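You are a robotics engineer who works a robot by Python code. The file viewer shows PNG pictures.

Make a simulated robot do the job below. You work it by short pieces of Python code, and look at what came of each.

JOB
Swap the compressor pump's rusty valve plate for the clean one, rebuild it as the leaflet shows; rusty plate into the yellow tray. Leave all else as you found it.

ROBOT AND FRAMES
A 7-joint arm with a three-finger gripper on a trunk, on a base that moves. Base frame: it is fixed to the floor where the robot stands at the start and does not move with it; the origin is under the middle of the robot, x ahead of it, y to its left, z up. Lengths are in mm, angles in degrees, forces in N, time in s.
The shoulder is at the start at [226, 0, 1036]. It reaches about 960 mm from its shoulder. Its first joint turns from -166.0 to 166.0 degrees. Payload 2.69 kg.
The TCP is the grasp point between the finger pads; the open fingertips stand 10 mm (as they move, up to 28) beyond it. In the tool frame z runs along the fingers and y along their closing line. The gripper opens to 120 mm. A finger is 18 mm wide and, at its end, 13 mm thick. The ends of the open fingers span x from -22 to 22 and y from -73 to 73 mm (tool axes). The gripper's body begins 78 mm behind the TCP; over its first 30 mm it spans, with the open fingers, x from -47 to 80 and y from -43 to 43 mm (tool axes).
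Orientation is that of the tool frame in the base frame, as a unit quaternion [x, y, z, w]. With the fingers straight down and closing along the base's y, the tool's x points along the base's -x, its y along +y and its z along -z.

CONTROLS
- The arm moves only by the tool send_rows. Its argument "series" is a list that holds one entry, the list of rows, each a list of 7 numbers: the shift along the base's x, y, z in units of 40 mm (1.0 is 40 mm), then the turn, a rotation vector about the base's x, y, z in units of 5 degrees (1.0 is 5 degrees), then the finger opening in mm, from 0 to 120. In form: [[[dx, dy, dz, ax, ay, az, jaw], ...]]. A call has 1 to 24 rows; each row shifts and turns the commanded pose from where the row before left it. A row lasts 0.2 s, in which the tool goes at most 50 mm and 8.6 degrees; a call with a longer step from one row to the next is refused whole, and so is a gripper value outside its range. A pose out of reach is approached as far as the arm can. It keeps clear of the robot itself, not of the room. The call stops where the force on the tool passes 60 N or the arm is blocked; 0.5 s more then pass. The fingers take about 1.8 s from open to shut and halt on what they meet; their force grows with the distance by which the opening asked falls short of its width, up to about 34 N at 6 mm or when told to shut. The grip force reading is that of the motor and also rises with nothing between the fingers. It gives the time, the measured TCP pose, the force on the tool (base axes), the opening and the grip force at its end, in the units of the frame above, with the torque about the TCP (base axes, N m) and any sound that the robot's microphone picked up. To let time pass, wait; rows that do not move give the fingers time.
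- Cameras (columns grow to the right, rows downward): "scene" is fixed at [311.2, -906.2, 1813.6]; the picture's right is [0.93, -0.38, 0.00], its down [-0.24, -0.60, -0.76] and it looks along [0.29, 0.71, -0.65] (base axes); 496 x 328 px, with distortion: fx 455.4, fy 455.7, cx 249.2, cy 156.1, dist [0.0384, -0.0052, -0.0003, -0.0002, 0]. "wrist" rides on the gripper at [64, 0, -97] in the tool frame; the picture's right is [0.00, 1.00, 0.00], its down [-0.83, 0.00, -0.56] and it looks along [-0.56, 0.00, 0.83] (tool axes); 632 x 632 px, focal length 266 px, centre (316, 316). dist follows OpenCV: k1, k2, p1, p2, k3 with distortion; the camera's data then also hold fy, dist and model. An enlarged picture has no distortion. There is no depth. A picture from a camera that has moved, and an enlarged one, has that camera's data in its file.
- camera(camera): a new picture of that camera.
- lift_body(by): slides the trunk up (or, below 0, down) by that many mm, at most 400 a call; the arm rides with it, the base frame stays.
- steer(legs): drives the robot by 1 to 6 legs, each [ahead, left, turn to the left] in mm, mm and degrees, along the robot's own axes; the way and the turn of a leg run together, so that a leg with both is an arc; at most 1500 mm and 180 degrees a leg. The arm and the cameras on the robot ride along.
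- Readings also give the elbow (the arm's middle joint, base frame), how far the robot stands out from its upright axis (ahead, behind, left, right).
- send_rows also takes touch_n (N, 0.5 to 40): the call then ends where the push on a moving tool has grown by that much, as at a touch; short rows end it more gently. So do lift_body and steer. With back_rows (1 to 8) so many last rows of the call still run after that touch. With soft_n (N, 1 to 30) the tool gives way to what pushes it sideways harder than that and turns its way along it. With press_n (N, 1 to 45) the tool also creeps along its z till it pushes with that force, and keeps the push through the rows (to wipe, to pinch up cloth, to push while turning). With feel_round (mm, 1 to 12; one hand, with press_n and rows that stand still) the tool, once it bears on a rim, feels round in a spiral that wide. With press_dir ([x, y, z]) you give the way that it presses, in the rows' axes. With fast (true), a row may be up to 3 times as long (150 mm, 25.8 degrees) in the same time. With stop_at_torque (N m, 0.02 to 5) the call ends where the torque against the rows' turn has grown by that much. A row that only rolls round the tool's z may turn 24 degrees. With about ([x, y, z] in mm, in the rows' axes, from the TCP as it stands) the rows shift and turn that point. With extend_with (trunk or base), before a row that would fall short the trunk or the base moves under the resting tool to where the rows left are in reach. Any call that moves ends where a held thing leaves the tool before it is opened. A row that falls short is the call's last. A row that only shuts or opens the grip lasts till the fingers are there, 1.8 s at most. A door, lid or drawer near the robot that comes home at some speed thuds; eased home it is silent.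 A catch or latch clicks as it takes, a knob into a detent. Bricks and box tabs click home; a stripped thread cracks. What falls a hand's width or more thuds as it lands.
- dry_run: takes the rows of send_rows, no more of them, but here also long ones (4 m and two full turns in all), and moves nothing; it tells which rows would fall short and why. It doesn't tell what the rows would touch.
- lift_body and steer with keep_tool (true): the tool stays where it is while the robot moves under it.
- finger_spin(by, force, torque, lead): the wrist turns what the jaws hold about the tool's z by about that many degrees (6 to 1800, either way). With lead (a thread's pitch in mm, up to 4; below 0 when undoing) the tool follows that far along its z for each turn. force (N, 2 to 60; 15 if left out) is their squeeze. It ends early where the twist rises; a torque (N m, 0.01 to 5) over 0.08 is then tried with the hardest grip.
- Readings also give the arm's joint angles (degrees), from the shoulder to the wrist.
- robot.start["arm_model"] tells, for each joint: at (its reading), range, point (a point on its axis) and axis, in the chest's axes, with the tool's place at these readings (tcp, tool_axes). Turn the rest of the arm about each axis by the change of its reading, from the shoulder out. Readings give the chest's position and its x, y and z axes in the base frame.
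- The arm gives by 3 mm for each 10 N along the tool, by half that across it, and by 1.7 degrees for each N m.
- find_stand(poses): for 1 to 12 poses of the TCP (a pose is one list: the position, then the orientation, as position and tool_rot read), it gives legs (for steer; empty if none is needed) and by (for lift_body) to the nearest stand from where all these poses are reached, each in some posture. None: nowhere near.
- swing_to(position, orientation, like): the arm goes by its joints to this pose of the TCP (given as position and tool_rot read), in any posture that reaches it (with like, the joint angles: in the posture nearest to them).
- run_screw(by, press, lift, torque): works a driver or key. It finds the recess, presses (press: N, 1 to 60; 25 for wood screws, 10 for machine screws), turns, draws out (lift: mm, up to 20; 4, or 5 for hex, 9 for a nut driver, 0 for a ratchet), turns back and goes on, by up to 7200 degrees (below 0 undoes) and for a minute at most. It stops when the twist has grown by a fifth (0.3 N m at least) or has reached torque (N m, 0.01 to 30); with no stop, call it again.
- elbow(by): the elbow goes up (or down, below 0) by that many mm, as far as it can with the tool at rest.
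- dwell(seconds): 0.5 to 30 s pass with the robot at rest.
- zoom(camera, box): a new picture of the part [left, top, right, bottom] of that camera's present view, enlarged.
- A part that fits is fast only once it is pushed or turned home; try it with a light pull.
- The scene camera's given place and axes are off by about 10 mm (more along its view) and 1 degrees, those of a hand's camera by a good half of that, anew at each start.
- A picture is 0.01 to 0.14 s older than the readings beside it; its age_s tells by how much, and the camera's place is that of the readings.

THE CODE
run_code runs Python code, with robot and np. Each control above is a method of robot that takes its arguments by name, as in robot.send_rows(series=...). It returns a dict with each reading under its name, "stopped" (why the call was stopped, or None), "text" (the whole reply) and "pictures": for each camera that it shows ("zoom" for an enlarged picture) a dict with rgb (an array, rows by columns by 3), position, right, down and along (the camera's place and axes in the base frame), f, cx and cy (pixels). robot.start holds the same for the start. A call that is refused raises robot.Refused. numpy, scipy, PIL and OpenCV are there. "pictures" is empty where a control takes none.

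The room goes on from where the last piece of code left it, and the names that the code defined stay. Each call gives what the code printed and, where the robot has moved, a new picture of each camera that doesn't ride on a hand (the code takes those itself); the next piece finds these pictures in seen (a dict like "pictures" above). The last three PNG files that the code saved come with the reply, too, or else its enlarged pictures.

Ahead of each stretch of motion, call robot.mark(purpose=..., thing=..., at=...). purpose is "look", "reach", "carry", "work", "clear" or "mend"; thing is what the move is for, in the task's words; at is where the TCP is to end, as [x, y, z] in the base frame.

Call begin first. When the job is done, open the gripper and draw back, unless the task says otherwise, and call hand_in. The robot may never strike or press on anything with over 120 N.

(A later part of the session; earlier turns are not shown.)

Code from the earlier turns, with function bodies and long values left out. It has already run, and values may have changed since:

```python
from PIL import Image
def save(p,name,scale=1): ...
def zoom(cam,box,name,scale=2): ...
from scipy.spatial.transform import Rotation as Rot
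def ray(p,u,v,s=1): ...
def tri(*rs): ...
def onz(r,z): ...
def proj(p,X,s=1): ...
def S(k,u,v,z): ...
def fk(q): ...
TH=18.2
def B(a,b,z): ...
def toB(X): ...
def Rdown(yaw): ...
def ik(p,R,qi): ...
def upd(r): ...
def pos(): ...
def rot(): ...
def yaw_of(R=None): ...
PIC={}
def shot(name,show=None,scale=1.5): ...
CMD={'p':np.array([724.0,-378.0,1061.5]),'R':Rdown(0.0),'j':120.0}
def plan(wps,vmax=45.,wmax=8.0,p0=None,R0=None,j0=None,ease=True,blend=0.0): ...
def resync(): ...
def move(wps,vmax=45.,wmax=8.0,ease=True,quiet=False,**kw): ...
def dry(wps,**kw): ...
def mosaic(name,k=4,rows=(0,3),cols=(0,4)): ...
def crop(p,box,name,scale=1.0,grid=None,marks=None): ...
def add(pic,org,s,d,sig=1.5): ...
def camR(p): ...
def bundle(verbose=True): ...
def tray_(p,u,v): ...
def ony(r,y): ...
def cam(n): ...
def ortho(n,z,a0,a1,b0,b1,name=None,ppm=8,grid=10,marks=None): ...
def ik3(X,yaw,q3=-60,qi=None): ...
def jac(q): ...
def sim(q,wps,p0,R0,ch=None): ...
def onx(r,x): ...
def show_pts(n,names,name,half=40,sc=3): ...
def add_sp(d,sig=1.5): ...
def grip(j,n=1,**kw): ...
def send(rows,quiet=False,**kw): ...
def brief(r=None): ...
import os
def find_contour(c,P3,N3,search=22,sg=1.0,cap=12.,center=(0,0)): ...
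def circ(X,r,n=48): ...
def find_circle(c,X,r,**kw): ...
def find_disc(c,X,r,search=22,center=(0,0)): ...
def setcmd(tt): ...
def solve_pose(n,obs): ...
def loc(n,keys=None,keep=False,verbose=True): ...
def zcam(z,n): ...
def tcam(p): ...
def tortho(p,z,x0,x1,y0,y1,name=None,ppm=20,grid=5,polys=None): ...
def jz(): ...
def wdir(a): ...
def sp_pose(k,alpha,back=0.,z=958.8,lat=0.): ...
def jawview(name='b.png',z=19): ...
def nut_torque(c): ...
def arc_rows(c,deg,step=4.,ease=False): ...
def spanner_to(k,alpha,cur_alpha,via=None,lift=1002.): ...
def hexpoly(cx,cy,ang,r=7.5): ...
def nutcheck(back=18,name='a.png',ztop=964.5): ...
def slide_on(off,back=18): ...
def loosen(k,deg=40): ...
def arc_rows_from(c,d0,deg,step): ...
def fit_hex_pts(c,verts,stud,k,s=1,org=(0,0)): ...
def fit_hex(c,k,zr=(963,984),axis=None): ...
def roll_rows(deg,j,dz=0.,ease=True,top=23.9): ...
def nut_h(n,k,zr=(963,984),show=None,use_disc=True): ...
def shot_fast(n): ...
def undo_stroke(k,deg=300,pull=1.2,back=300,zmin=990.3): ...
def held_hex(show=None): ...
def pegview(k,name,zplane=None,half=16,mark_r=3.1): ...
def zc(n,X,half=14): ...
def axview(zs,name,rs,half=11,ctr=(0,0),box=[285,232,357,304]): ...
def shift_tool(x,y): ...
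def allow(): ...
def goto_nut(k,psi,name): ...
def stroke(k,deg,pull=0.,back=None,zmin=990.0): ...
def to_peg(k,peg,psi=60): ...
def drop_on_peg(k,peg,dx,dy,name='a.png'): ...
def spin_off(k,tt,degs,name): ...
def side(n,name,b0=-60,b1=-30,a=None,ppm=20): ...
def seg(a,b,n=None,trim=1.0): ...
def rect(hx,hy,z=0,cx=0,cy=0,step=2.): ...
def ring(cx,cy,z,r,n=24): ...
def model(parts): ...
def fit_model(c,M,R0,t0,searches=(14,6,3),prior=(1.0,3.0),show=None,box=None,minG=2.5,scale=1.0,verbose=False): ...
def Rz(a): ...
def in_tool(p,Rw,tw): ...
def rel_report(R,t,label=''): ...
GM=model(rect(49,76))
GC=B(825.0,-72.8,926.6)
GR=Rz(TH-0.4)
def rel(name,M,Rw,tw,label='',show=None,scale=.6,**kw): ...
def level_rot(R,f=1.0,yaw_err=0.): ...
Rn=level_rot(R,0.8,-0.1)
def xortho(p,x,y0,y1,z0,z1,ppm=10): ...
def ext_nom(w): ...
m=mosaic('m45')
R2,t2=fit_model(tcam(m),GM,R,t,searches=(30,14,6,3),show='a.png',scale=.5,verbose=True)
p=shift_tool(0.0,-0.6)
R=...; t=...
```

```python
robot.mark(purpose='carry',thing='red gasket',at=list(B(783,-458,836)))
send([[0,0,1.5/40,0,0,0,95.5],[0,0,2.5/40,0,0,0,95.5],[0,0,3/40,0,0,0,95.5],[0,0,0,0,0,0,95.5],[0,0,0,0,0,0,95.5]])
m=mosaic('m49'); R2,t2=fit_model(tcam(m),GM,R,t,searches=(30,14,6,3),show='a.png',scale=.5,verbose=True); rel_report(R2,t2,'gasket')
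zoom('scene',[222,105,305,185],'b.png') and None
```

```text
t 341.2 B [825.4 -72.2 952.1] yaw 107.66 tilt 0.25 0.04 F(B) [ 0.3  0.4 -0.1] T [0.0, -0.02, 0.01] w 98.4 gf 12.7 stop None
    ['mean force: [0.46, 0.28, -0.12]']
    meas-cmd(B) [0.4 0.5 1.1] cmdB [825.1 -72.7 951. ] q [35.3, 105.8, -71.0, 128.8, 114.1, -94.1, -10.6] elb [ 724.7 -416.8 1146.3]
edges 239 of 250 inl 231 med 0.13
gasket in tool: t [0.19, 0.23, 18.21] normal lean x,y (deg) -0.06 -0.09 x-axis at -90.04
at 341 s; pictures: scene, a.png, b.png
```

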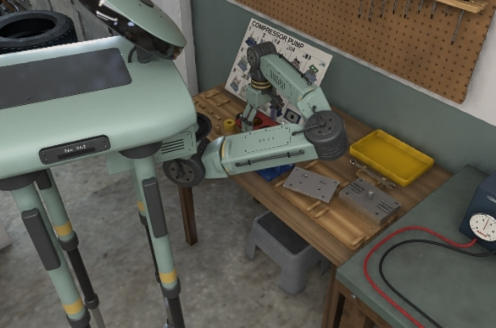

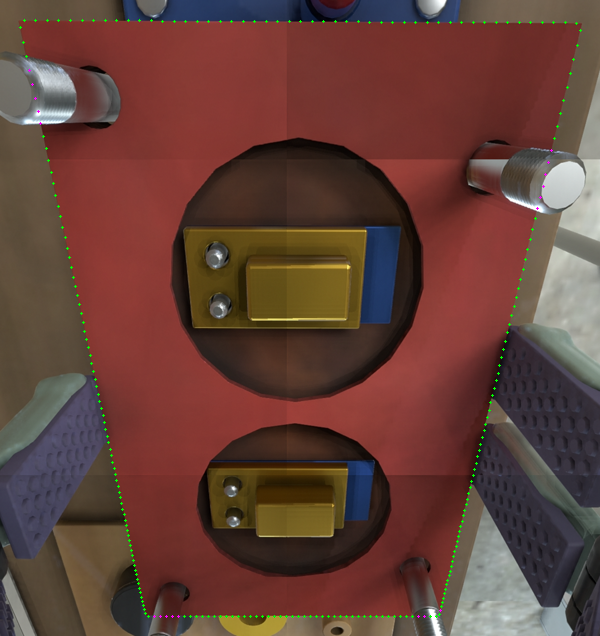

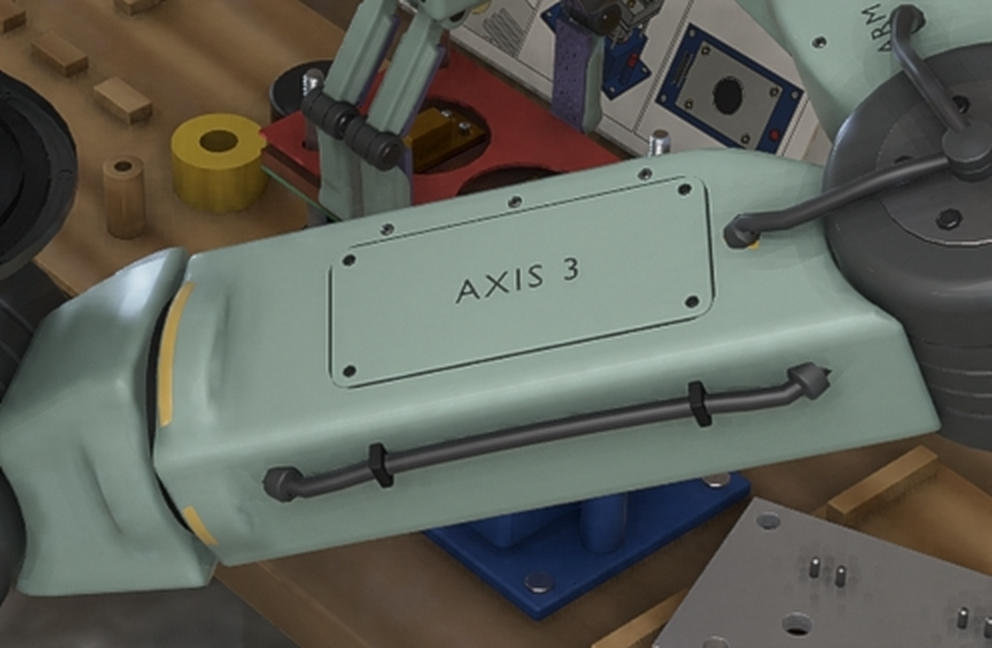

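```python
p=CMD['p']+B(-0.3,0,0); p[2]=998
r=move([(p,None)],vmax=6,quiet=True); brief()
m=mosaic('m50'); R2,t2=fit_model(tcam(m),GM,R,t,searches=(14,6,3),verbose=True); rel_report(R2,t2,'gasket')
if not r['stopped'] and abs(t2[2]-18.2)<0.5:
    move([(B(825,-100,1006),None,None,20),(B(810,-280,1000),None),(B(785,-440,920),None),(B(783,-458,875),None,None,28),(B(783,-458,842),None,None,16)],vmax=38)
    m=mosaic('m51'); crop(m,(0,0,2528,1896),'a.png',0.45,200); R2,t2=fit_model(tcam(m),GM,R,t,searches=(14,6,3),verbose=True); rel_report(R2,t2,'gasket')
    PIC['s_open2']=zoom('scene',[238,100,300,150],'b.png')
else: crop(m,(0,0,2528,1896),'a.png',0.45,200)
```

```text
t 343.3 B [825.6 -71.5 999.8] yaw 107.66 tilt 0.19 0.13 F(B) [-0.1 -0.3 -0.1] T [0.0, -0.01, -0.02] w 98.4 gf 13.3 stop None
edges 250 of 250 inl 249 med 0.12
gasket in tool: t [0.18, 0.22, 18.22] normal lean x,y (deg) -0.06 -0.13 x-axis at -90.04
t 346.9 B [ 783.9 -456.9  842.8] yaw 107.66 tilt 0.19 0.13 F(B) [-0.2 -0.   0.2] T [0.01, 0.0, -0.03] w 98.4 gf 13.0 stop None
    meas-cmd(B) [0.9 1.1 0.8] cmdB [ 783. -458.  842.] q [87.5, 91.0, -84.3, 120.7, 93.8, -94.2, -74.2] elb [ 424.8 -518.4 1049. ]
edges 249 of 250 inl 248 med 0.12
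gasket in tool: t [0.17, 0.24, 18.19] normal lean x,y (deg) -0.05 -0.10 x-axis at -90.04
at 347 s; pictures: scene, a.png, b.png
```

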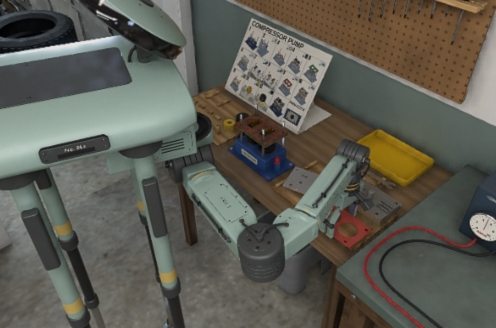

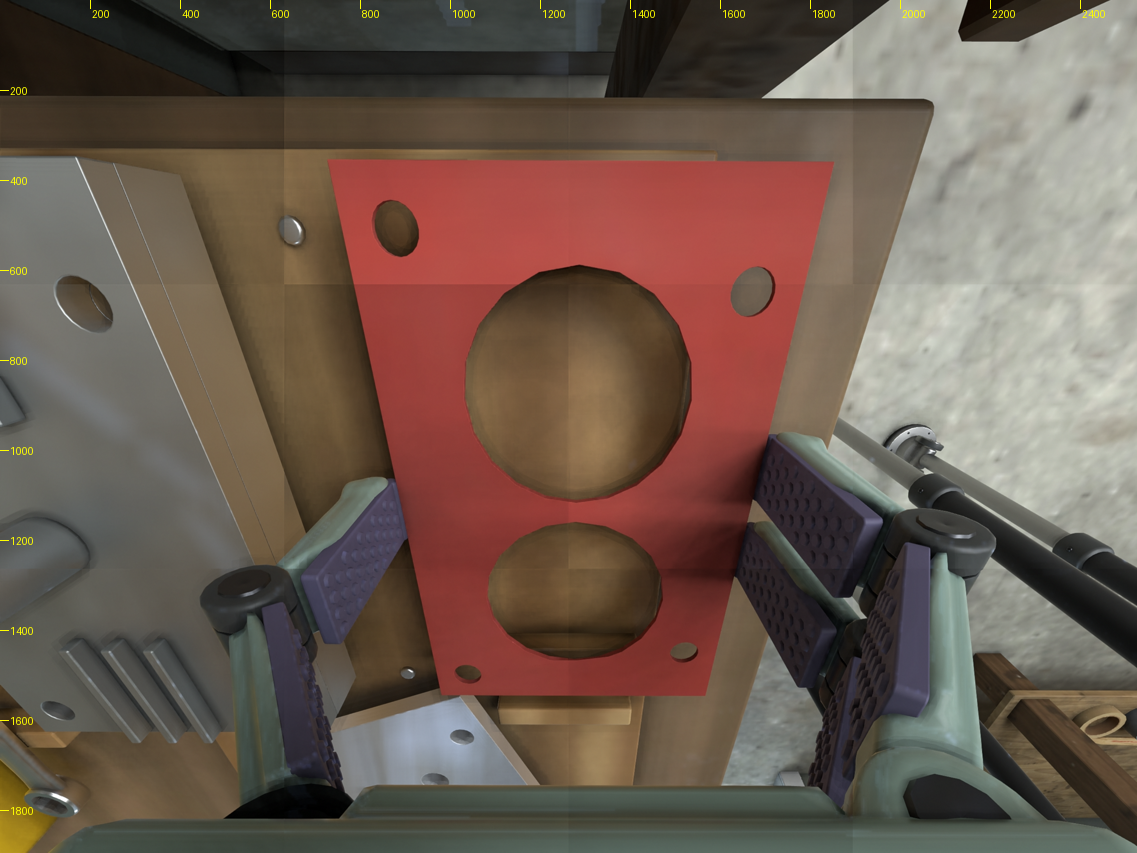

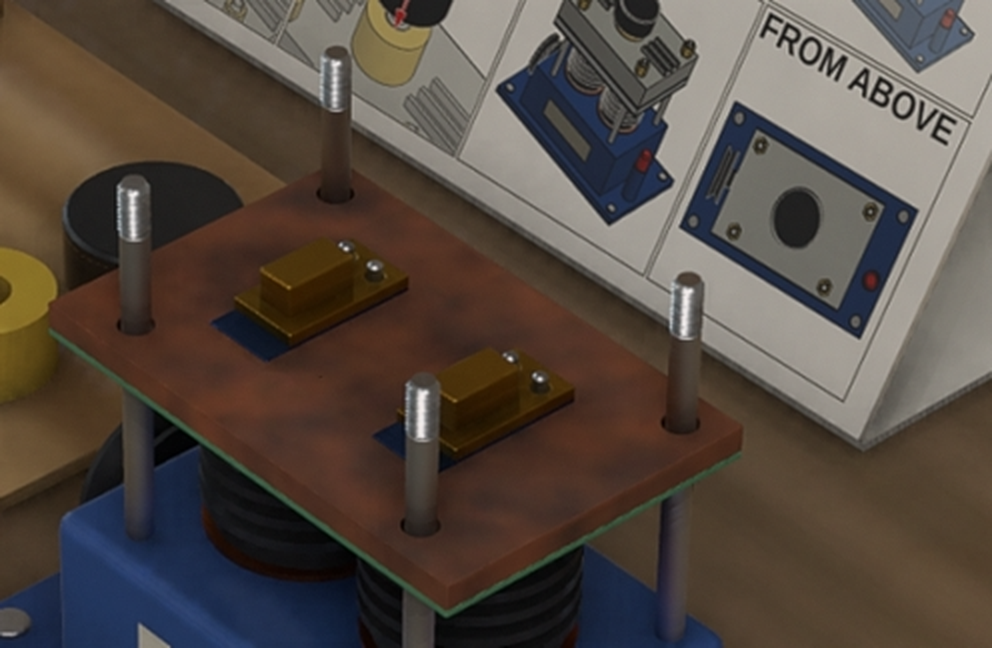

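```python
move([(B(781,-459.5,837.5),None)],vmax=5,ease=False,quiet=True)
r=move([(B(781,-459.5,831),None)],vmax=1.6,ease=False,touch_n=1.5)
GASK_SPOT=CMD['p'].copy()
m=mosaic('m52'); R2,t2=fit_model(tcam(m),GM,R,t,searches=(14,6,3),verbose=True); rel_report(R2,t2,'gasket')
ims=[]
for z in(930,939):
    row=[]
    for n in('m41','s_open2'):
        ortho(n,z,795,855,-122,-24,'t.png',7,10); row.append(np.array(Image.open('t.png')))
    ims.append(np.hstack(row))
os.remove('t.png'); Image.fromarray(np.vstack(ims)).save('a.png')
```

```text
t 349.3 B [ 781.6 -459.4  835.1] yaw 107.66 tilt 0.25 0.04 F(B) [ 0.  -0.9 -0.3] T [0.01, -0.01, 0.0] w 98.4 gf 13.0 stop stopped in row 5: the force on the tool changed by as much as was asked; the commanded pose now lies on the row's line, as far along as the tool got
    meas-cmd(B) [0.6 0.1 0. ] cmdB [ 781.  -459.5  835.1] q [88.0, 90.3, -85.1, 120.8, 92.8, -93.9, -74.8] elb [ 425.1 -516.6 1042. ]
edges 250 of 250 inl 249 med 0.11
gasket in tool: t [0.17, 0.23, 18.17] normal lean x,y (deg) -0.08 -0.11 x-axis at -90.04
at 349 s; pictures: scene, a.png
```

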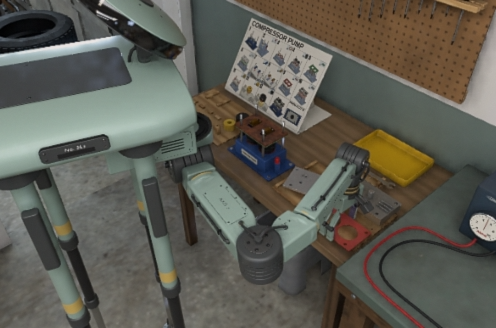

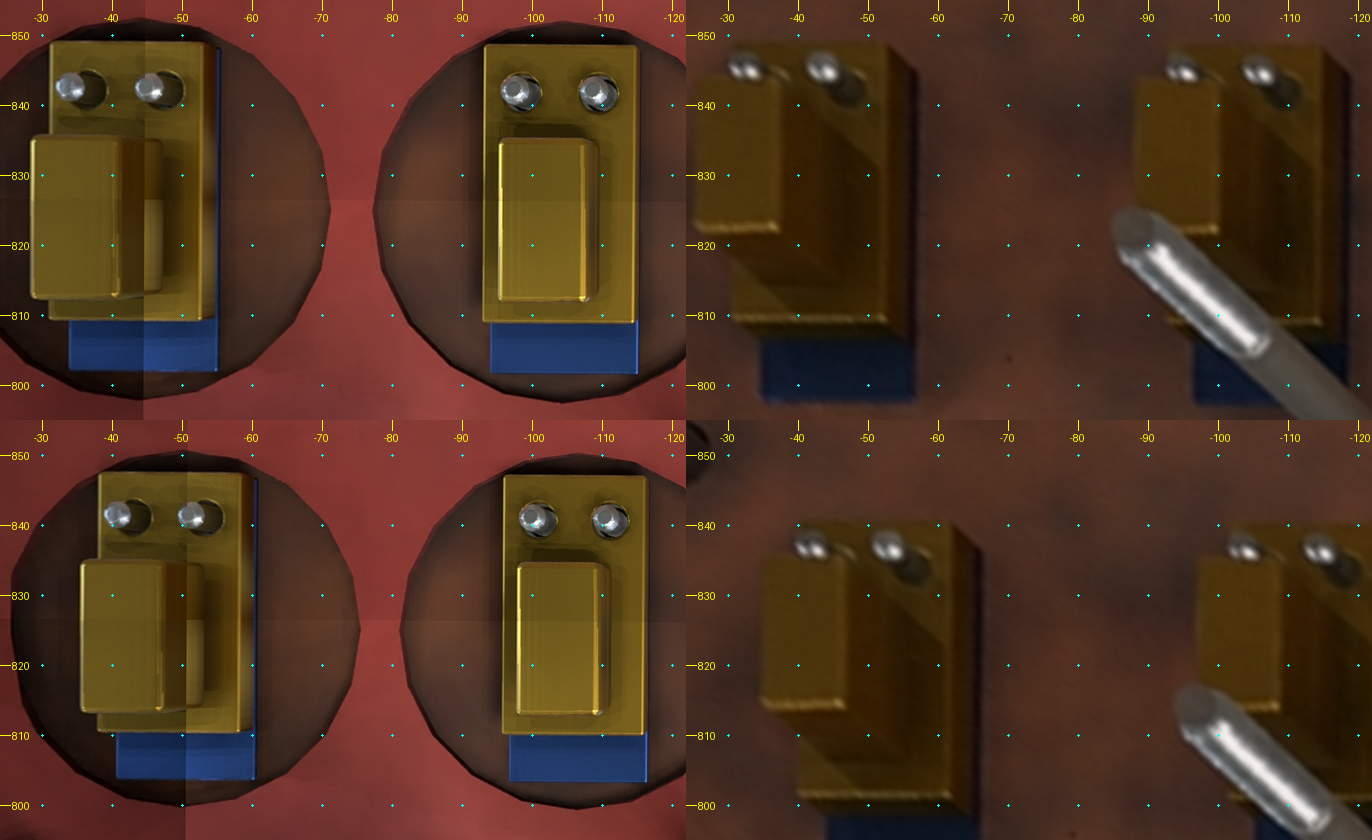

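```python
robot.mark(purpose='clear',thing='red gasket',at=list(CMD['p']+[0,0,40]))
send([[0,0,-0.5/40,0,0,0,101.],[0,0,0,0,0,0,108.]],quiet=True)
m=mosaic('m53'); R2,t2=fit_model(tcam(m),GM,R,t,searches=(14,6,3)); rel_report(R2,t2,'gasket'); GASK_SPOT=CMD['p'].copy()
PR=Rz(TH-0.4); P0=B(824.9,-72.9,924.7)
def PW(x,y,z): return P0+PR.apply([x,y,z])
RET=model(rect(11,6,15.2,-1,0,1.5)+rect(20,11,5.5,4,0,1.5))
robot.mark(purpose='reach',thing='right retainer',at=list(PW(-1,-31,39.2)))
c=toB(CMD['p'])
move([(B(c[0],c[1],885),None,104,25),(B(805,-300,1000),TH+55,60),(PW(-1,-60,92),TH+8,26),(PW(-1,-31,85),TH-0.4,24,25),(PW(-1,-31,55),None,24,15)])
m=mosaic('m54'); tt=loc('m54',keep=True); crop(m,(500,500,2200,1600),'a.png',0.7,100)
ims=[]
for z in(926.2,930.2,939.9):
    ortho('m54',z,795,855,-122,-24,'t.png',9,10); ims.append(np.array(Image.open('t.png')))
os.remove('t.png'); Image.fromarray(np.vstack(ims)).save('b.png')
```

```text
gasket in tool: t [0.18, 0.02, 18.58] normal lean x,y (deg) -0.08 -0.06 x-axis at -89.96
t 354.6 B [ 824.  -104.8  980.6] yaw 17.61 tilt 0.08 -0.24 F(B) [ 0.5 -0.1  0. ] T [0.01, 0.02, -0.02] w 24.3 gf 0.1 stop None
    meas-cmd(B) [ 0.3 -0.9  0.9] cmdB [ 823.7 -103.9  979.7] q [41.5, 109.0, -67.6, 127.5, 118.5, -95.2, 73.4] elb [ 690.7 -434.1 1168. ]
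m54 true [824.41, -104.36, 980.2] yaw 17.64 true-cmd [0.73, -0.47, 0.5] true-meas [ 0.4  0.4 -0.4] {'sNL': [-0.8, 0.8], 'sNR': [0.6, -1.8], 'sFL': [-0.1, 0.5], 'post': [0.7, -0.8], 'phNL': [0.2, 0.4], 'phNR': [-0.6, 0.2], 'phFL': [0.1, 0.1], 'phFR': [0.1, -0.0], 'portL': [0.1, 0.1], 'portR': [-0.1, -0.1]}
at 355 s; pictures: scene, a.png, b.png
```

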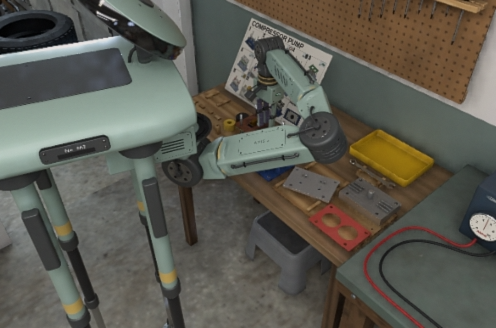

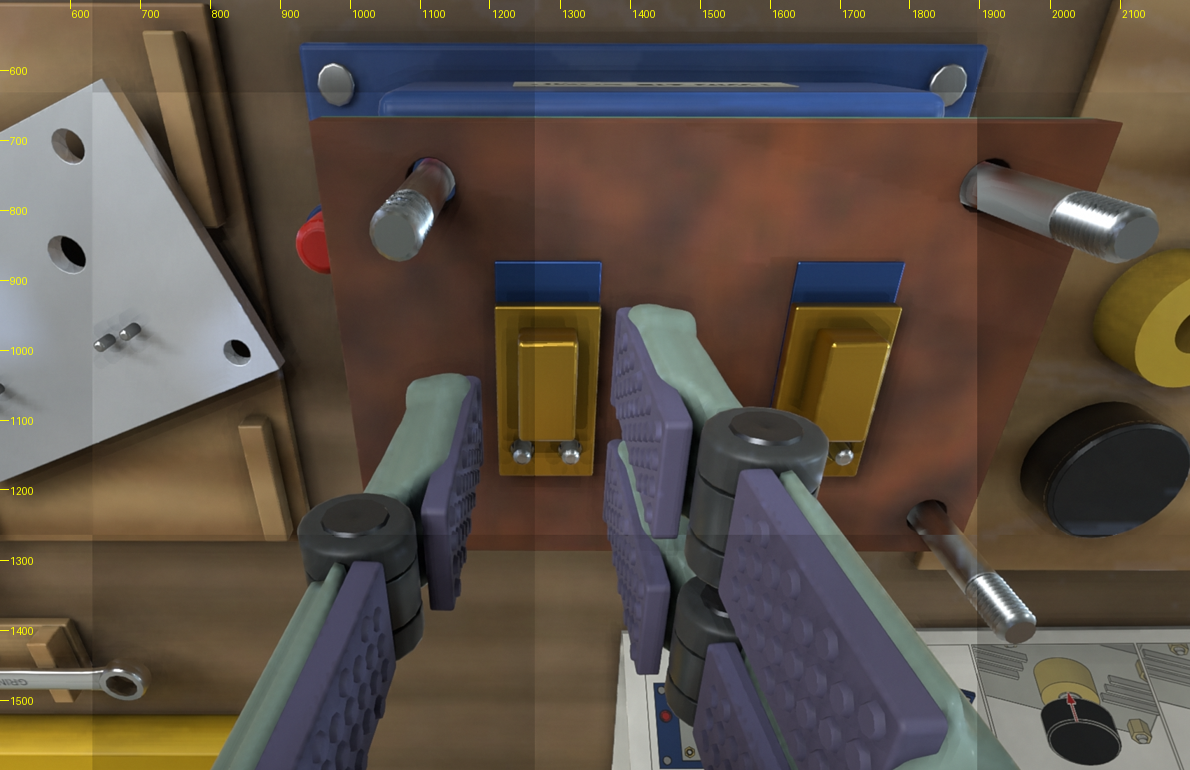

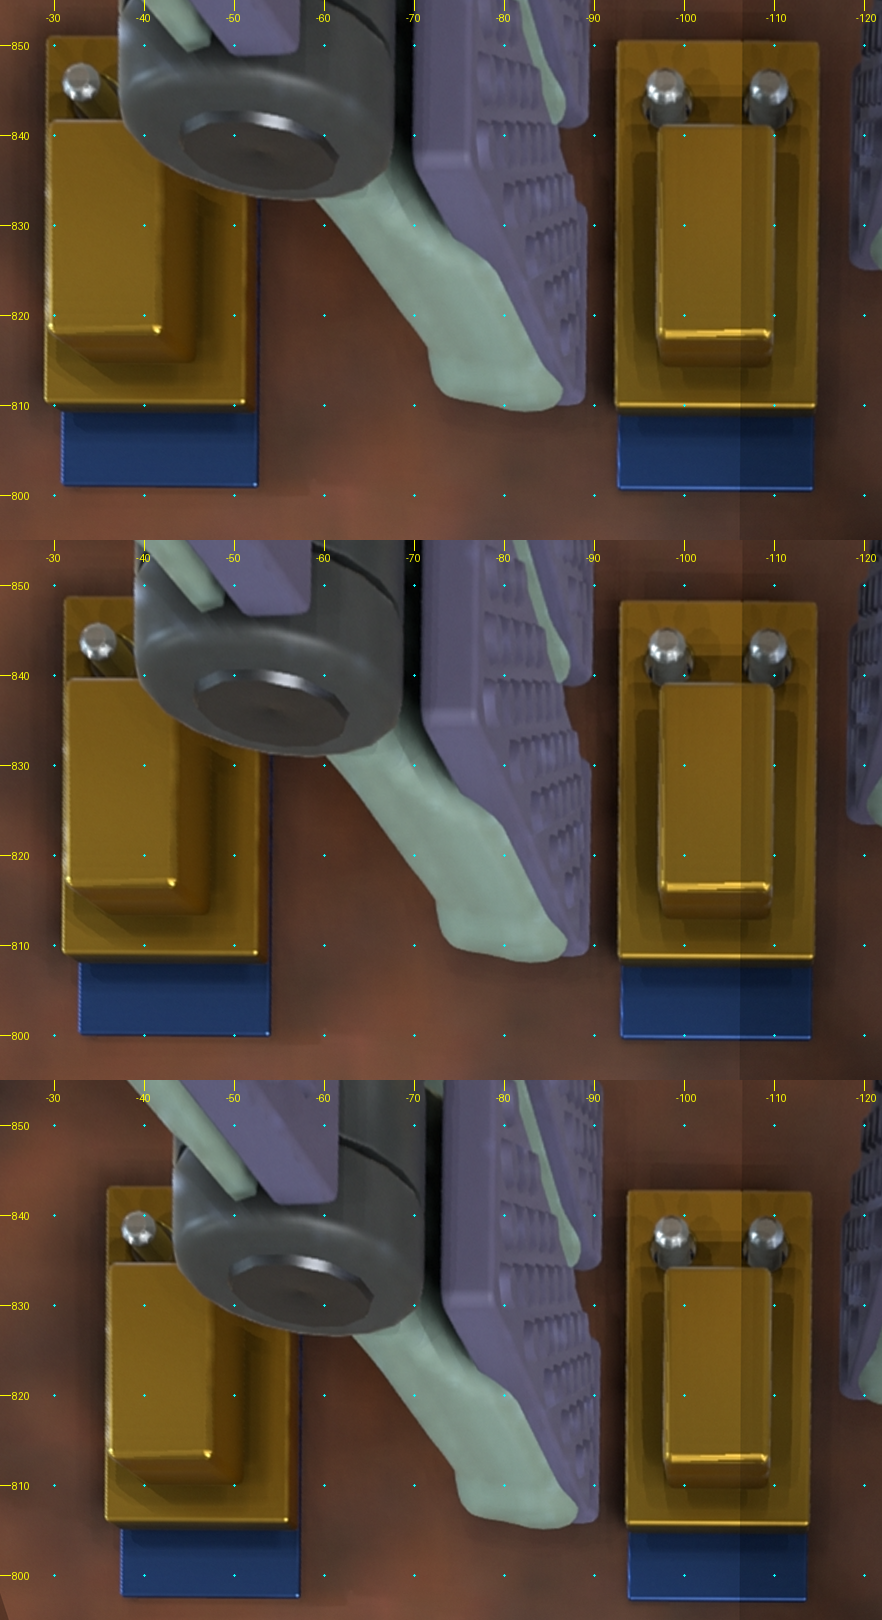

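```python
setcmd(CMD['p']+0.7*(tt-CMD['p']))
move([(B(824,-103.7,963.8),None,20)],vmax=8,ease=False,quiet=True)
send([[0,0,0,0,0,0,8.]])
m=mosaic('m55'); tt=loc('m55'); crop(m,(1000,800,1600,1400),'a.png',1.2,100)
robot.mark(purpose='carry',thing='right retainer',at=list(B(850,354,847)))
r=move([(CMD['p']+[0,0,14],None)],vmax=4.7,ease=False)
m=mosaic('m56'); crop(m,(1000,800,1600,1400),'b.png',1.2,100)
```

```text
t 356.8 B [ 823.4 -103.7  965.7] yaw 17.61 tilt 0.06 -0.36 F(B) [0.9 0.  0.6] T [-0.02, -0.01, 0.02] w 11.9 gf 18.9 stop None
    ['mean force: [-0.29, 0.27, 0.08]']
    meas-cmd(B) [-0.6  0.   1.9] cmdB [ 824.  -103.7  963.8] q [41.4, 108.0, -69.4, 128.9, 116.7, -94.0, 74.1] elb [ 691.8 -436.1 1162.2]
m55 true [823.56, -103.67, 964.93] yaw 17.61 true-cmd [-0.44, 0.03, 1.13] true-meas [ 0.1 -0.  -0.8] {'sNR': [0.1, -0.2], 'sFL': [-0.5, 0.4], 'post': [0.0, -0.3], 'phNL': [0.2, 0.4], 'phNR': [-0.3, 0.1], 'phFL': [0.1, -0.1], 'phFR': [0.3, -0.1], 'portL': [0.3, -0.0], 'portR': [-0.1, -0.1]}
t 357.8 B [ 823.4 -104.2  977.9] yaw 17.61 tilt 0.08 -0.24 F(B) [-0.4 -0.2 -0.6] T [0.01, -0.01, -0.01] w 11.9 gf 18.7 stop None
    meas-cmd(B) [-0.6 -0.5  0.1] cmdB [ 824.  -103.7  977.8] q [41.5, 108.6, -67.6, 127.8, 118.3, -95.3, 73.7] elb [ 690.5 -436.3 1164.3]
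at 358 s; pictures: scene, a.png, b.png
```

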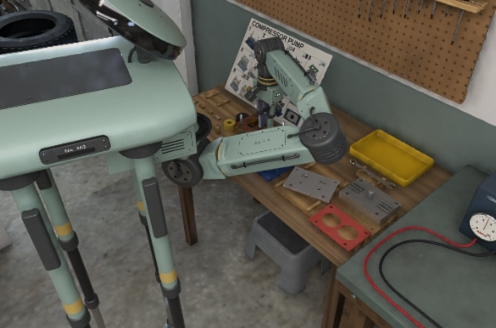

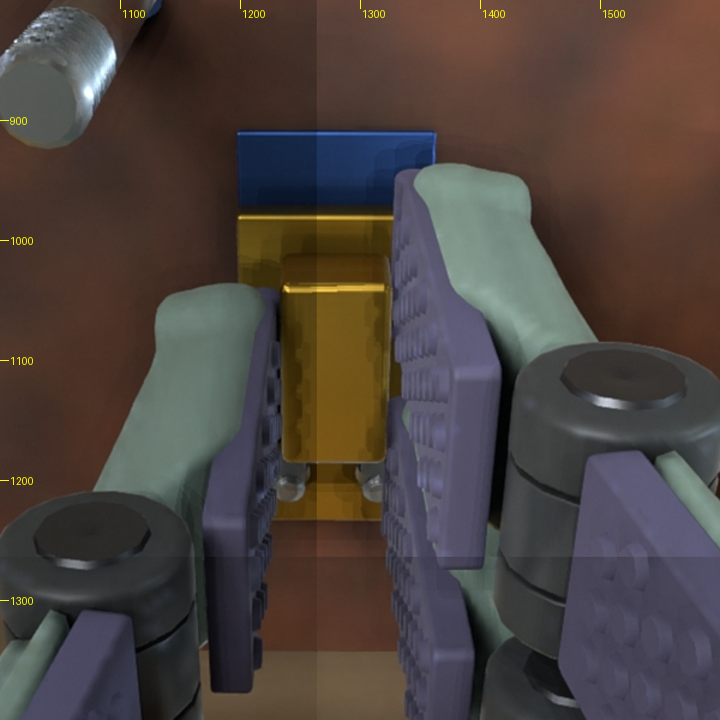

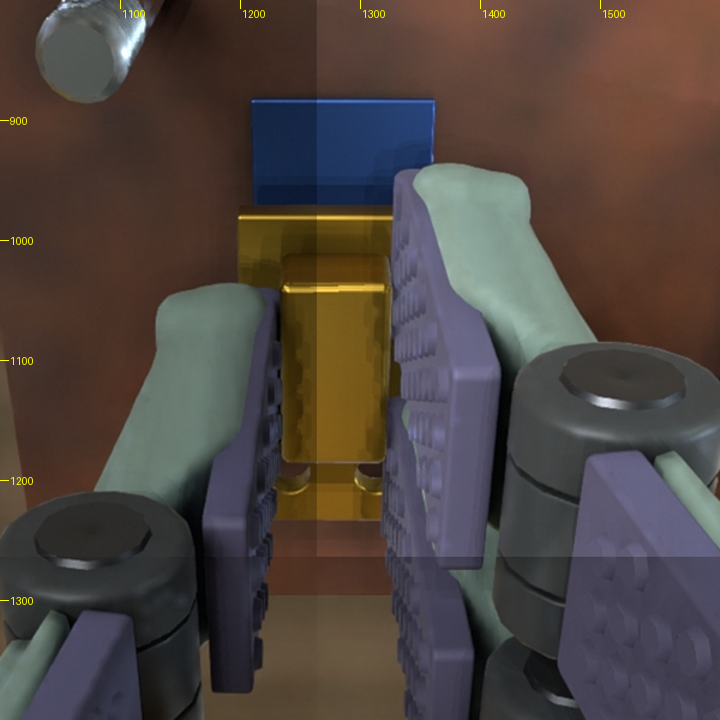

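```python
def to_block(b,psi,ztouch,a=850.5,jaw=None):
    c=toB(CMD['p']); y0=yaw_of(CMD['R'])-TH; f=lambda t: TH+y0+t*(psi-y0)
    move([(B(c[0],c[1],1016),None,None,22),(B(830,max(c[1]+30,40),1018),f(.35)),(B(a,b-30,940),f(.85)),(B(a,b,ztouch+35),f(1),None,35),(B(a,b,ztouch+7),None,None,16)])
robot.mark(purpose='carry',thing='right retainer',at=list(B(850.5,253.3,849.4)))
to_block(253.3,-0.4,849.4)
m=mosaic('m57'); crop(m,(600,500,2000,1600),'a.png',0.7,100)
r=move([(B(850.5,253.3,845),None)],vmax=2.3,ease=False,touch_n=2)
m=mosaic('m58'); crop(m,(1000,800,1600,1400),'b.png',1.2,100)
```

```text
t 361.0 B [849.9 255.4 856.8] yaw 17.61 tilt 0.08 -0.24 F(B) [-0.7 -0.5 -1.1] T [0.0, 0.0, 0.02] w 11.9 gf 18.4 stop None
    meas-cmd(B) [-0.6  2.1  0.4] cmdB [850.5 253.3 856.4] q [-21.4, 100.6, -92.5, 91.6, 100.5, -87.5, 95.0] elb [ 844.2 -106.5 1104.6]
t 362.3 B [850.6 254.6 852.6] yaw 17.61 tilt -0.06 -0.34 F(B) [-0.1 -0.3 -0.2] T [0.0, -0.01, 0.01] w 11.9 gf 19.2 stop stopped in row 4: the force on the tool changed by as much as was asked; the commanded pose now lies on the row's line, as far along as the tool got
    meas-cmd(B) [0.1 1.3 0. ] cmdB [850.5 253.3 852.6] q [-21.4, 100.0, -92.7, 91.8, 99.9, -87.3, 95.2] elb [ 842.1 -107.3 1101.2]
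at 362 s; pictures: scene, a.png, b.png
```

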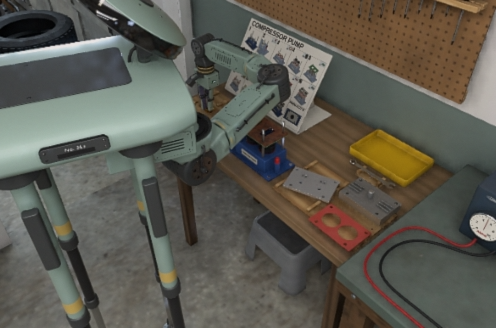

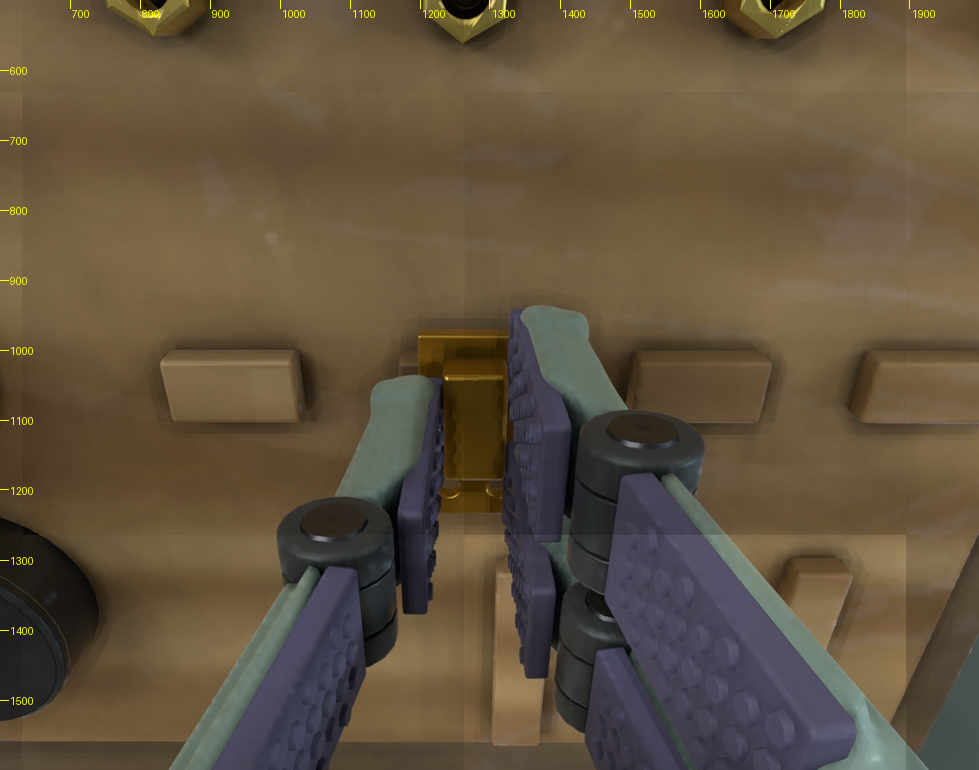

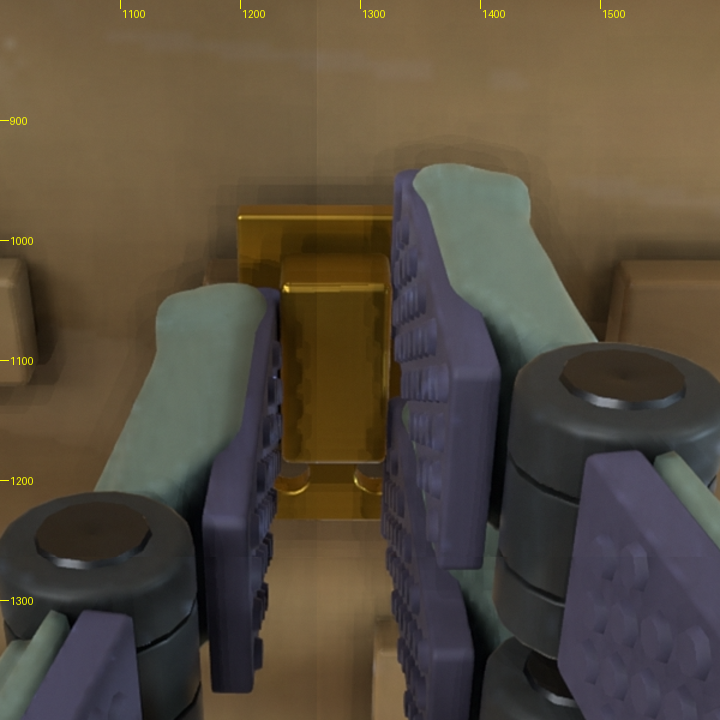

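```python
robot.mark(purpose='clear',thing='right retainer',at=list(CMD['p']+[0,0,30]))
send([[0,0,-1.2/40,0,0,0,8.],[0,0,0,0,0,0,22.]],quiet=True)
RET_SPOT={'R':CMD['p'].copy()}
m=mosaic('m59'); crop(m,(1000,800,1600,1400),'b.png',1.0,100)
def from_block(tgt,psi,jaw,zh):
    c=toB(CMD['p']); y0=yaw_of(CMD['R'])-TH; f=lambda t: TH+y0+t*(psi-y0); g=toB(tgt)
    move([(B(c[0],c[1],c[2]+25),None,None,15),(B(c[0]-5,max(c[1]-50,160),945),f(.2),jaw),(B(830,50,1016),f(.65)),(B(g[0],g[1],1016),f(1)),(B(g[0],g[1],zh),None,None,16)])
robot.mark(purpose='reach',thing='left retainer',at=list(B(824.4,-41.7,963.6)))
from_block(B(824.4,-41.7,0),-0.4,24,980)
m=mosaic('m60'); tt=loc('m60',keep=True); crop(m,(500,500,2200,1600),'a.png',0.6,100)
```

```text
t 366.1 B [822.9 -41.8 981.1] yaw 17.61 tilt -0.04 -0.23 F(B) [-0.9  0.2 -0.4] T [0.0, -0.01, 0.0] w 23.6 gf 0.0 stop None
    meas-cmd(B) [-1.5 -0.1  1.1] cmdB [824.4 -41.7 980. ] q [28.5, 106.2, -67.8, 124.8, 116.1, -98.2, 83.7] elb [ 748.8 -386.5 1148.6]
m60 true [823.83, -41.56, 981.06] yaw 17.67 true-cmd [-0.57, 0.14, 1.06] true-meas [ 0.9  0.3 -0. ] {'sNL': [0.8, 0.1], 'sNR': [-0.8, 0.3], 'sFR': [-0.0, -0.3], 'post': [-0.5, -0.1], 'phNL': [0.1, 0.4], 'phFR': [0.1, -0.5], 'portL': [0.5, 0.3], 'portR': [-0.0, -0.0]}
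at 366 s; pictures: scene, b.png, a.png
```

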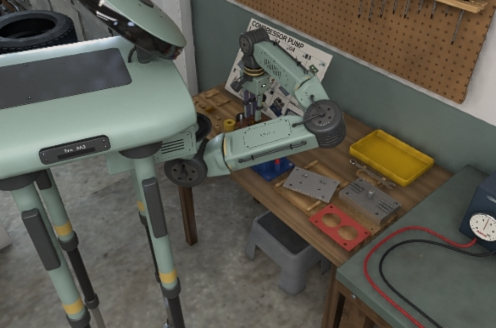

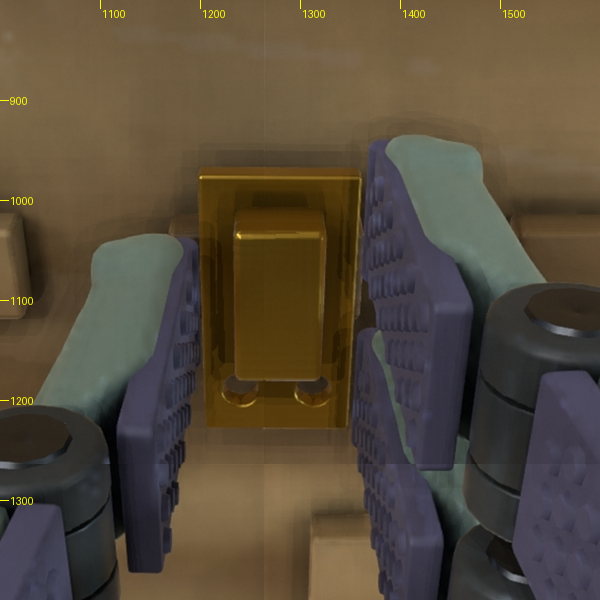

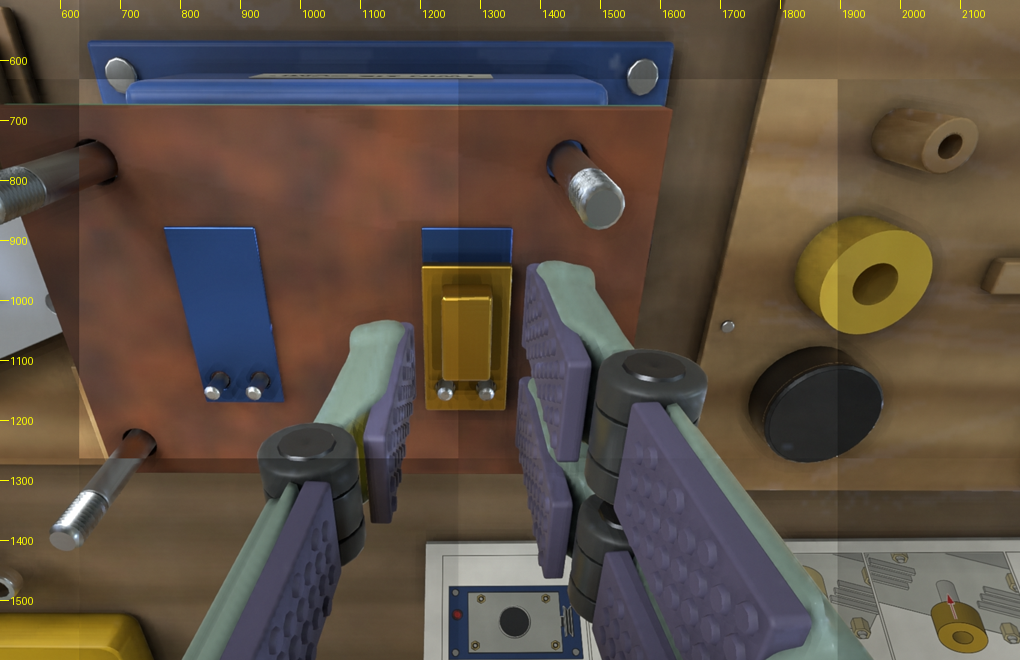

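```python
c=zc('m60',PW(-20,-22,1),6); Image.fromarray(c['rgb']).save('a.png')
ortho(c,924.7,797,809,-100,-88,'b.png',50,1)
print(toB(c['position']))
setcmd(CMD['p']+0.7*(tt-CMD['p']))
move([(B(824.4,-41.7,963.8),None,20)],vmax=8,ease=False,quiet=True)
send([[0,0,0,0,0,0,8.]])
m=mosaic('m61'); tt=loc('m61')
robot.mark(purpose='carry',thing='left retainer',at=list(B(851,354,850)))
r=move([(CMD['p']+[0,0,14],None)],vmax=4.7,ease=False)
m=mosaic('m62'); crop(m,(1000,800,1600,1400),'c.png',1.0,100)
```

```text
[ 761.4  -42.9 1083.5]
t 367.7 B [825.  -41.9 964.3] yaw 17.61 tilt -0.06 -0.34 F(B) [ 0.  -0.5 -0.2] T [-0.03, 0.02, 0.03] w 12.2 gf 14.3 stop None
    ['mean force: [-0.05, -0.27, -0.15]']
    meas-cmd(B) [ 0.6 -0.2  0.5] cmdB [824.4 -41.7 963.8] q [28.5, 104.9, -69.7, 125.9, 114.1, -97.1, 83.9] elb [ 751.9 -390.8 1141.7]
m61 true [825.12, -41.91, 964.15] yaw 17.68 true-cmd [0.72, -0.21, 0.35] true-meas [ 0.1 -0.  -0.1] {'sNL': [-0.1, 0.2], 'sNR': [0.2, -0.1], 'sFR': [-0.5, -0.2], 'post': [0.1, -0.3], 'phNL': [0.0, 0.4], 'phFR': [0.2, -0.2], 'portL': [0.0, 0.1], 'portR': [-0.0, 0.1]}
t 368.7 B [824.9 -40.8 978.4] yaw 17.61 tilt -0.04 -0.23 F(B) [-0.  -0.1 -0.5] T [0.02, 0.01, 0.01] w 12.2 gf 20.2 stop None
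    meas-cmd(B) [0.5 0.9 0.6] cmdB [824.4 -41.7 977.8] q [28.3, 105.8, -68.0, 124.8, 115.7, -98.3, 83.8] elb [ 750.5 -387.4 1148.4]
at 369 s; pictures: scene, a.png, b.png, c.png
```

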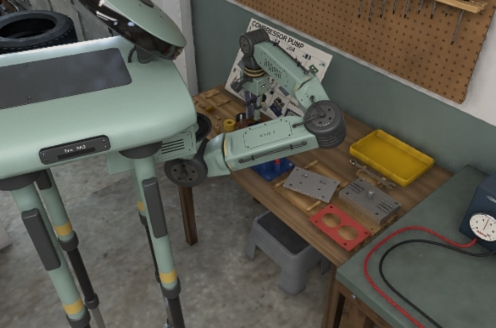

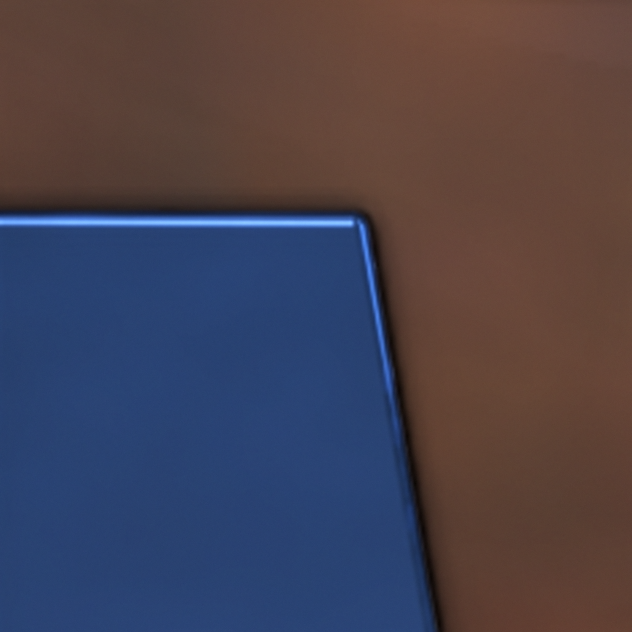

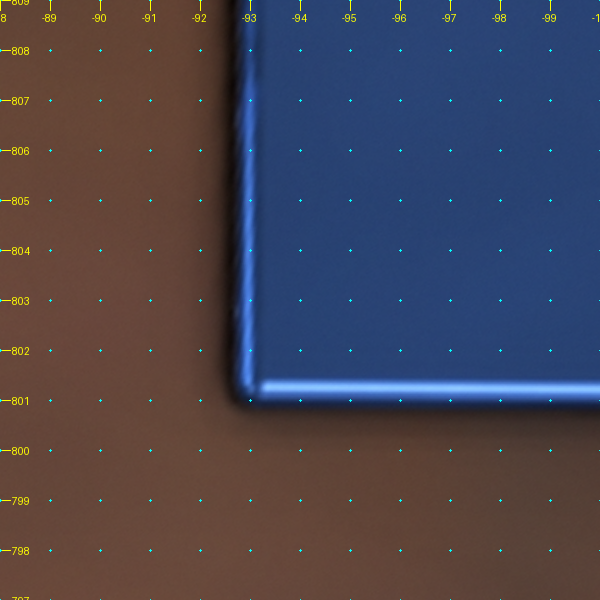

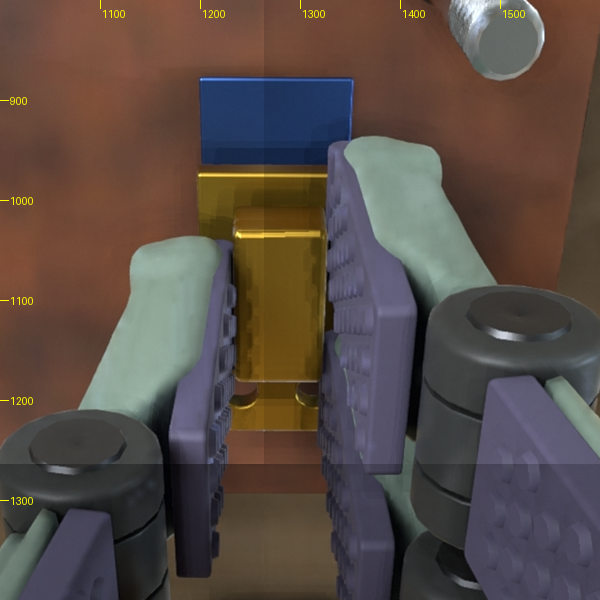

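```python
to_block(354,-0.4,849.4,a=851)
r=move([(B(851,354,845),None)],vmax=2.3,ease=False,touch_n=2)
robot.mark(purpose='clear',thing='left retainer',at=list(CMD['p']+[0,0,30]))
send([[0,0,-1.0/40,0,0,0,8.],[0,0,0,0,0,0,22.]],quiet=True)
RET_SPOT['L']=CMD['p'].copy()
m=mosaic('m63'); crop(m,(400,500,1900,1500),'b.png',.6,100)
robot.mark(purpose='reach',thing='left reed',at=list(B(824.4,-41.7,955)))
from_block(B(823.5,-41.7,0),-0.4,32,966)
m=mosaic('m64'); tt=loc('m64',keep=True); crop(m,(500,500,2200,1600),'a.png',0.6,100)
REED=model(rect(24,11,0,step=1.5))
R,t=fit_model(tcam(m),REED,*in_tool(m,PR,PW(0,31.2,1.5)),verbose=True); rel_report(R,t,'reed')
R,t=fit_model(tcam(m),GM,*in_tool(m,PR,PW(0,0,0)),verbose=True); rel_report(R,t,'plate')
```

```text
t 372.1 B [852.2 353.6 855.6] yaw 17.61 tilt -0.02 -0.11 F(B) [ 0.2  0.3 -1.7] T [0.02, 0.0, -0.02] w 12.2 gf 20.1 stop None
    meas-cmd(B) [ 1.2 -0.4 -0.8] cmdB [851.  354.  856.4] q [-38.4, 99.2, -94.7, 69.7, 100.2, -88.9, 90.0] elb [ 817.5   -4.9 1091.8]
t 373.6 B [852.2 352.5 850.4] yaw 17.61 tilt -0.02 -0.11 F(B) [ 0.5 -0.1 -0.1] T [-0.01, 0.01, -0.02] w 12.2 gf 20.2 stop stopped in row 5: the force on the tool changed by as much as was asked; the commanded pose now lies on the row's line, as far along as the tool got
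    meas-cmd(B) [ 1.2 -1.5  0. ] cmdB [851.  354.  850.4] q [-38.4, 98.6, -94.7, 69.8, 99.7, -88.7, 90.1] elb [ 814.    -4.2 1086.7]
t 377.9 B [824.1 -42.1 967.7] yaw 17.61 tilt -0.02 -0.11 F(B) [-0.7  0.1  0. ] T [0.0, -0.05, 0.0] w 31.4 gf 0.1 stop None
    meas-cmd(B) [ 0.6 -0.4  1.7] cmdB [823.5 -41.7 966. ] q [28.7, 104.9, -68.9, 126.0, 114.6, -97.6, 84.1] elb [ 752.4 -391.5 1141.9]
m64 true [823.24, -42.38, 968.42] yaw 17.70 true-cmd [-0.26, -0.68, 2.42] true-meas [-0.8 -0.3  0.7] {'sNR': [-0.7, -0.5], 'sFR': [1.1, 0.7], 'post': [-0.1, 0.1], 'phNL': [-0.1, 0.2], 'phFR': [0.1, -0.6], 'portL': [0.1, 0.3], 'portR': [0.0, 0.0]}
edges 92 of 92 inl 89 med 0.11
reed in tool: t [-1.74, 0.79, 42.73] normal lean x,y (deg) -0.33 -0.07 x-axis at 179.98
edges 193 of 250 inl 155 med 0.41
plate in tool: t [-1.0, -30.21, 43.33] normal lean x,y (deg) 0.84 -0.41 x-axis at 179.68
at 378 s; pictures: scene, b.png, a.png
```

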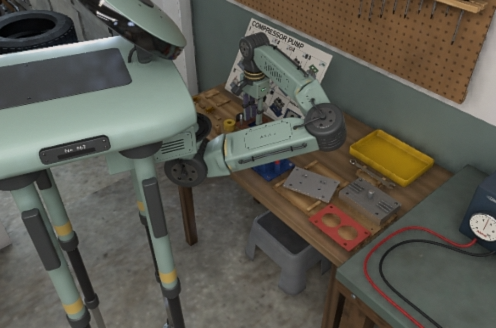

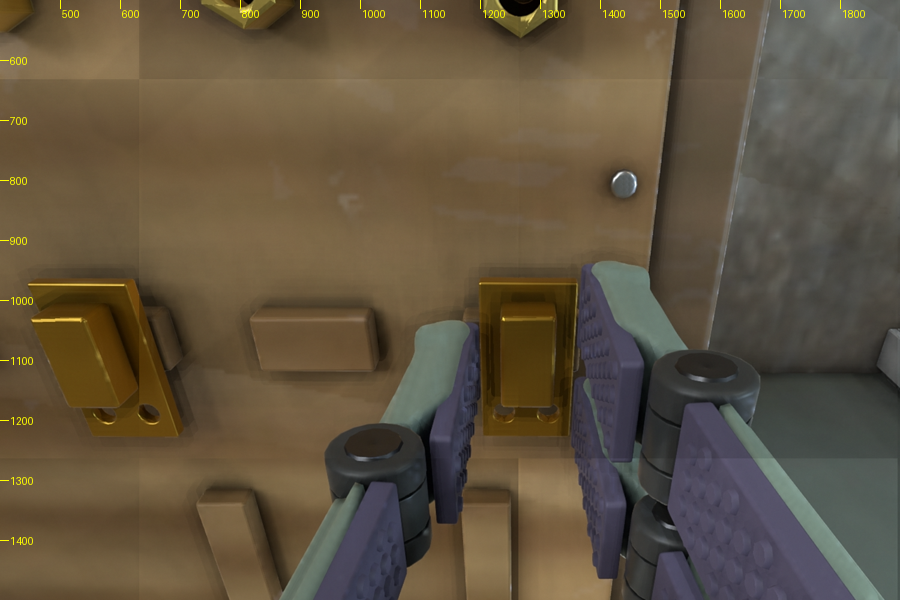

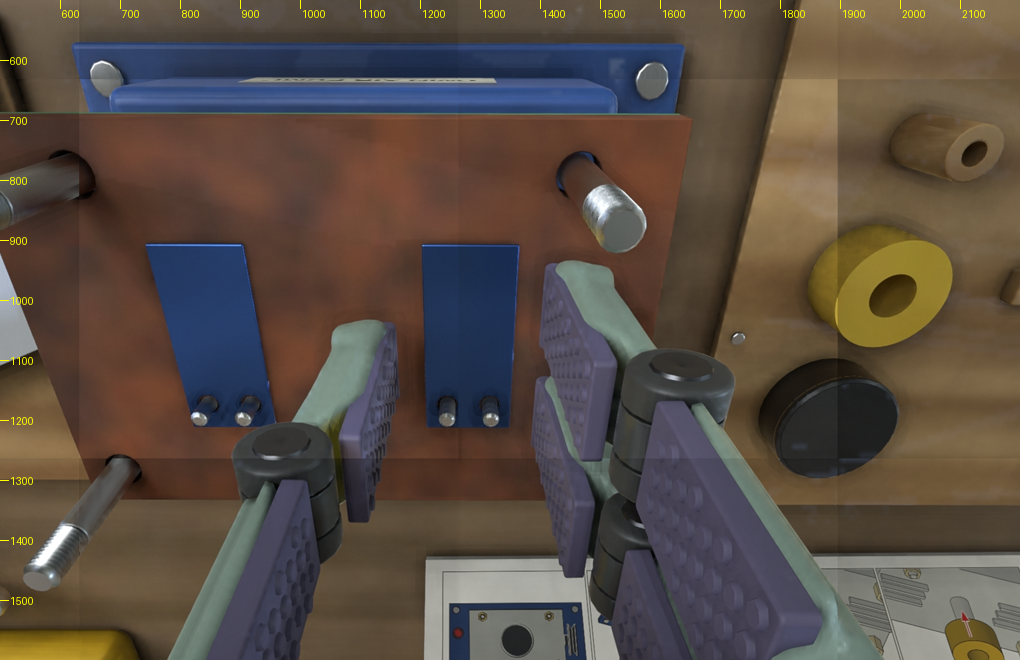

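```python
p=shift_tool(-1.3,0.6)
move([(p-[0,0,10],None,28,5),(p-[0,0,14.7],None,27,1.6)],ease=False,quiet=True); r=send([[0,0,0,0,0,0,27.]]*2)
R,t=rel('m65',REED,PR,PW(0,31.2,1.5),'reed',show='a.png',scale=1.5)
```

```text
t 380.0 B [824.4 -40.9 955.5] yaw 17.61 tilt -0.02 -0.11 F(B) [-0.2 -0.9  5.5] T [-0.04, 0.04, -0.02] w 25.7 gf 0.9 stop None
    ['mean force: [-0.31, -0.59, 5.25]']
    meas-cmd(B) [-0.4  0.2  4.2] cmdB [824.8 -41.1 951.3] q [28.5, 103.9, -70.6, 126.7, 112.8, -96.6, 84.3] elb [ 751.5 -390.9 1133.5]
reed in tool: t [-0.25, -0.64, 29.94] normal lean x,y (deg) -0.18 0.04 x-axis at -180.00
at 380 s; pictures: scene, a.png
```

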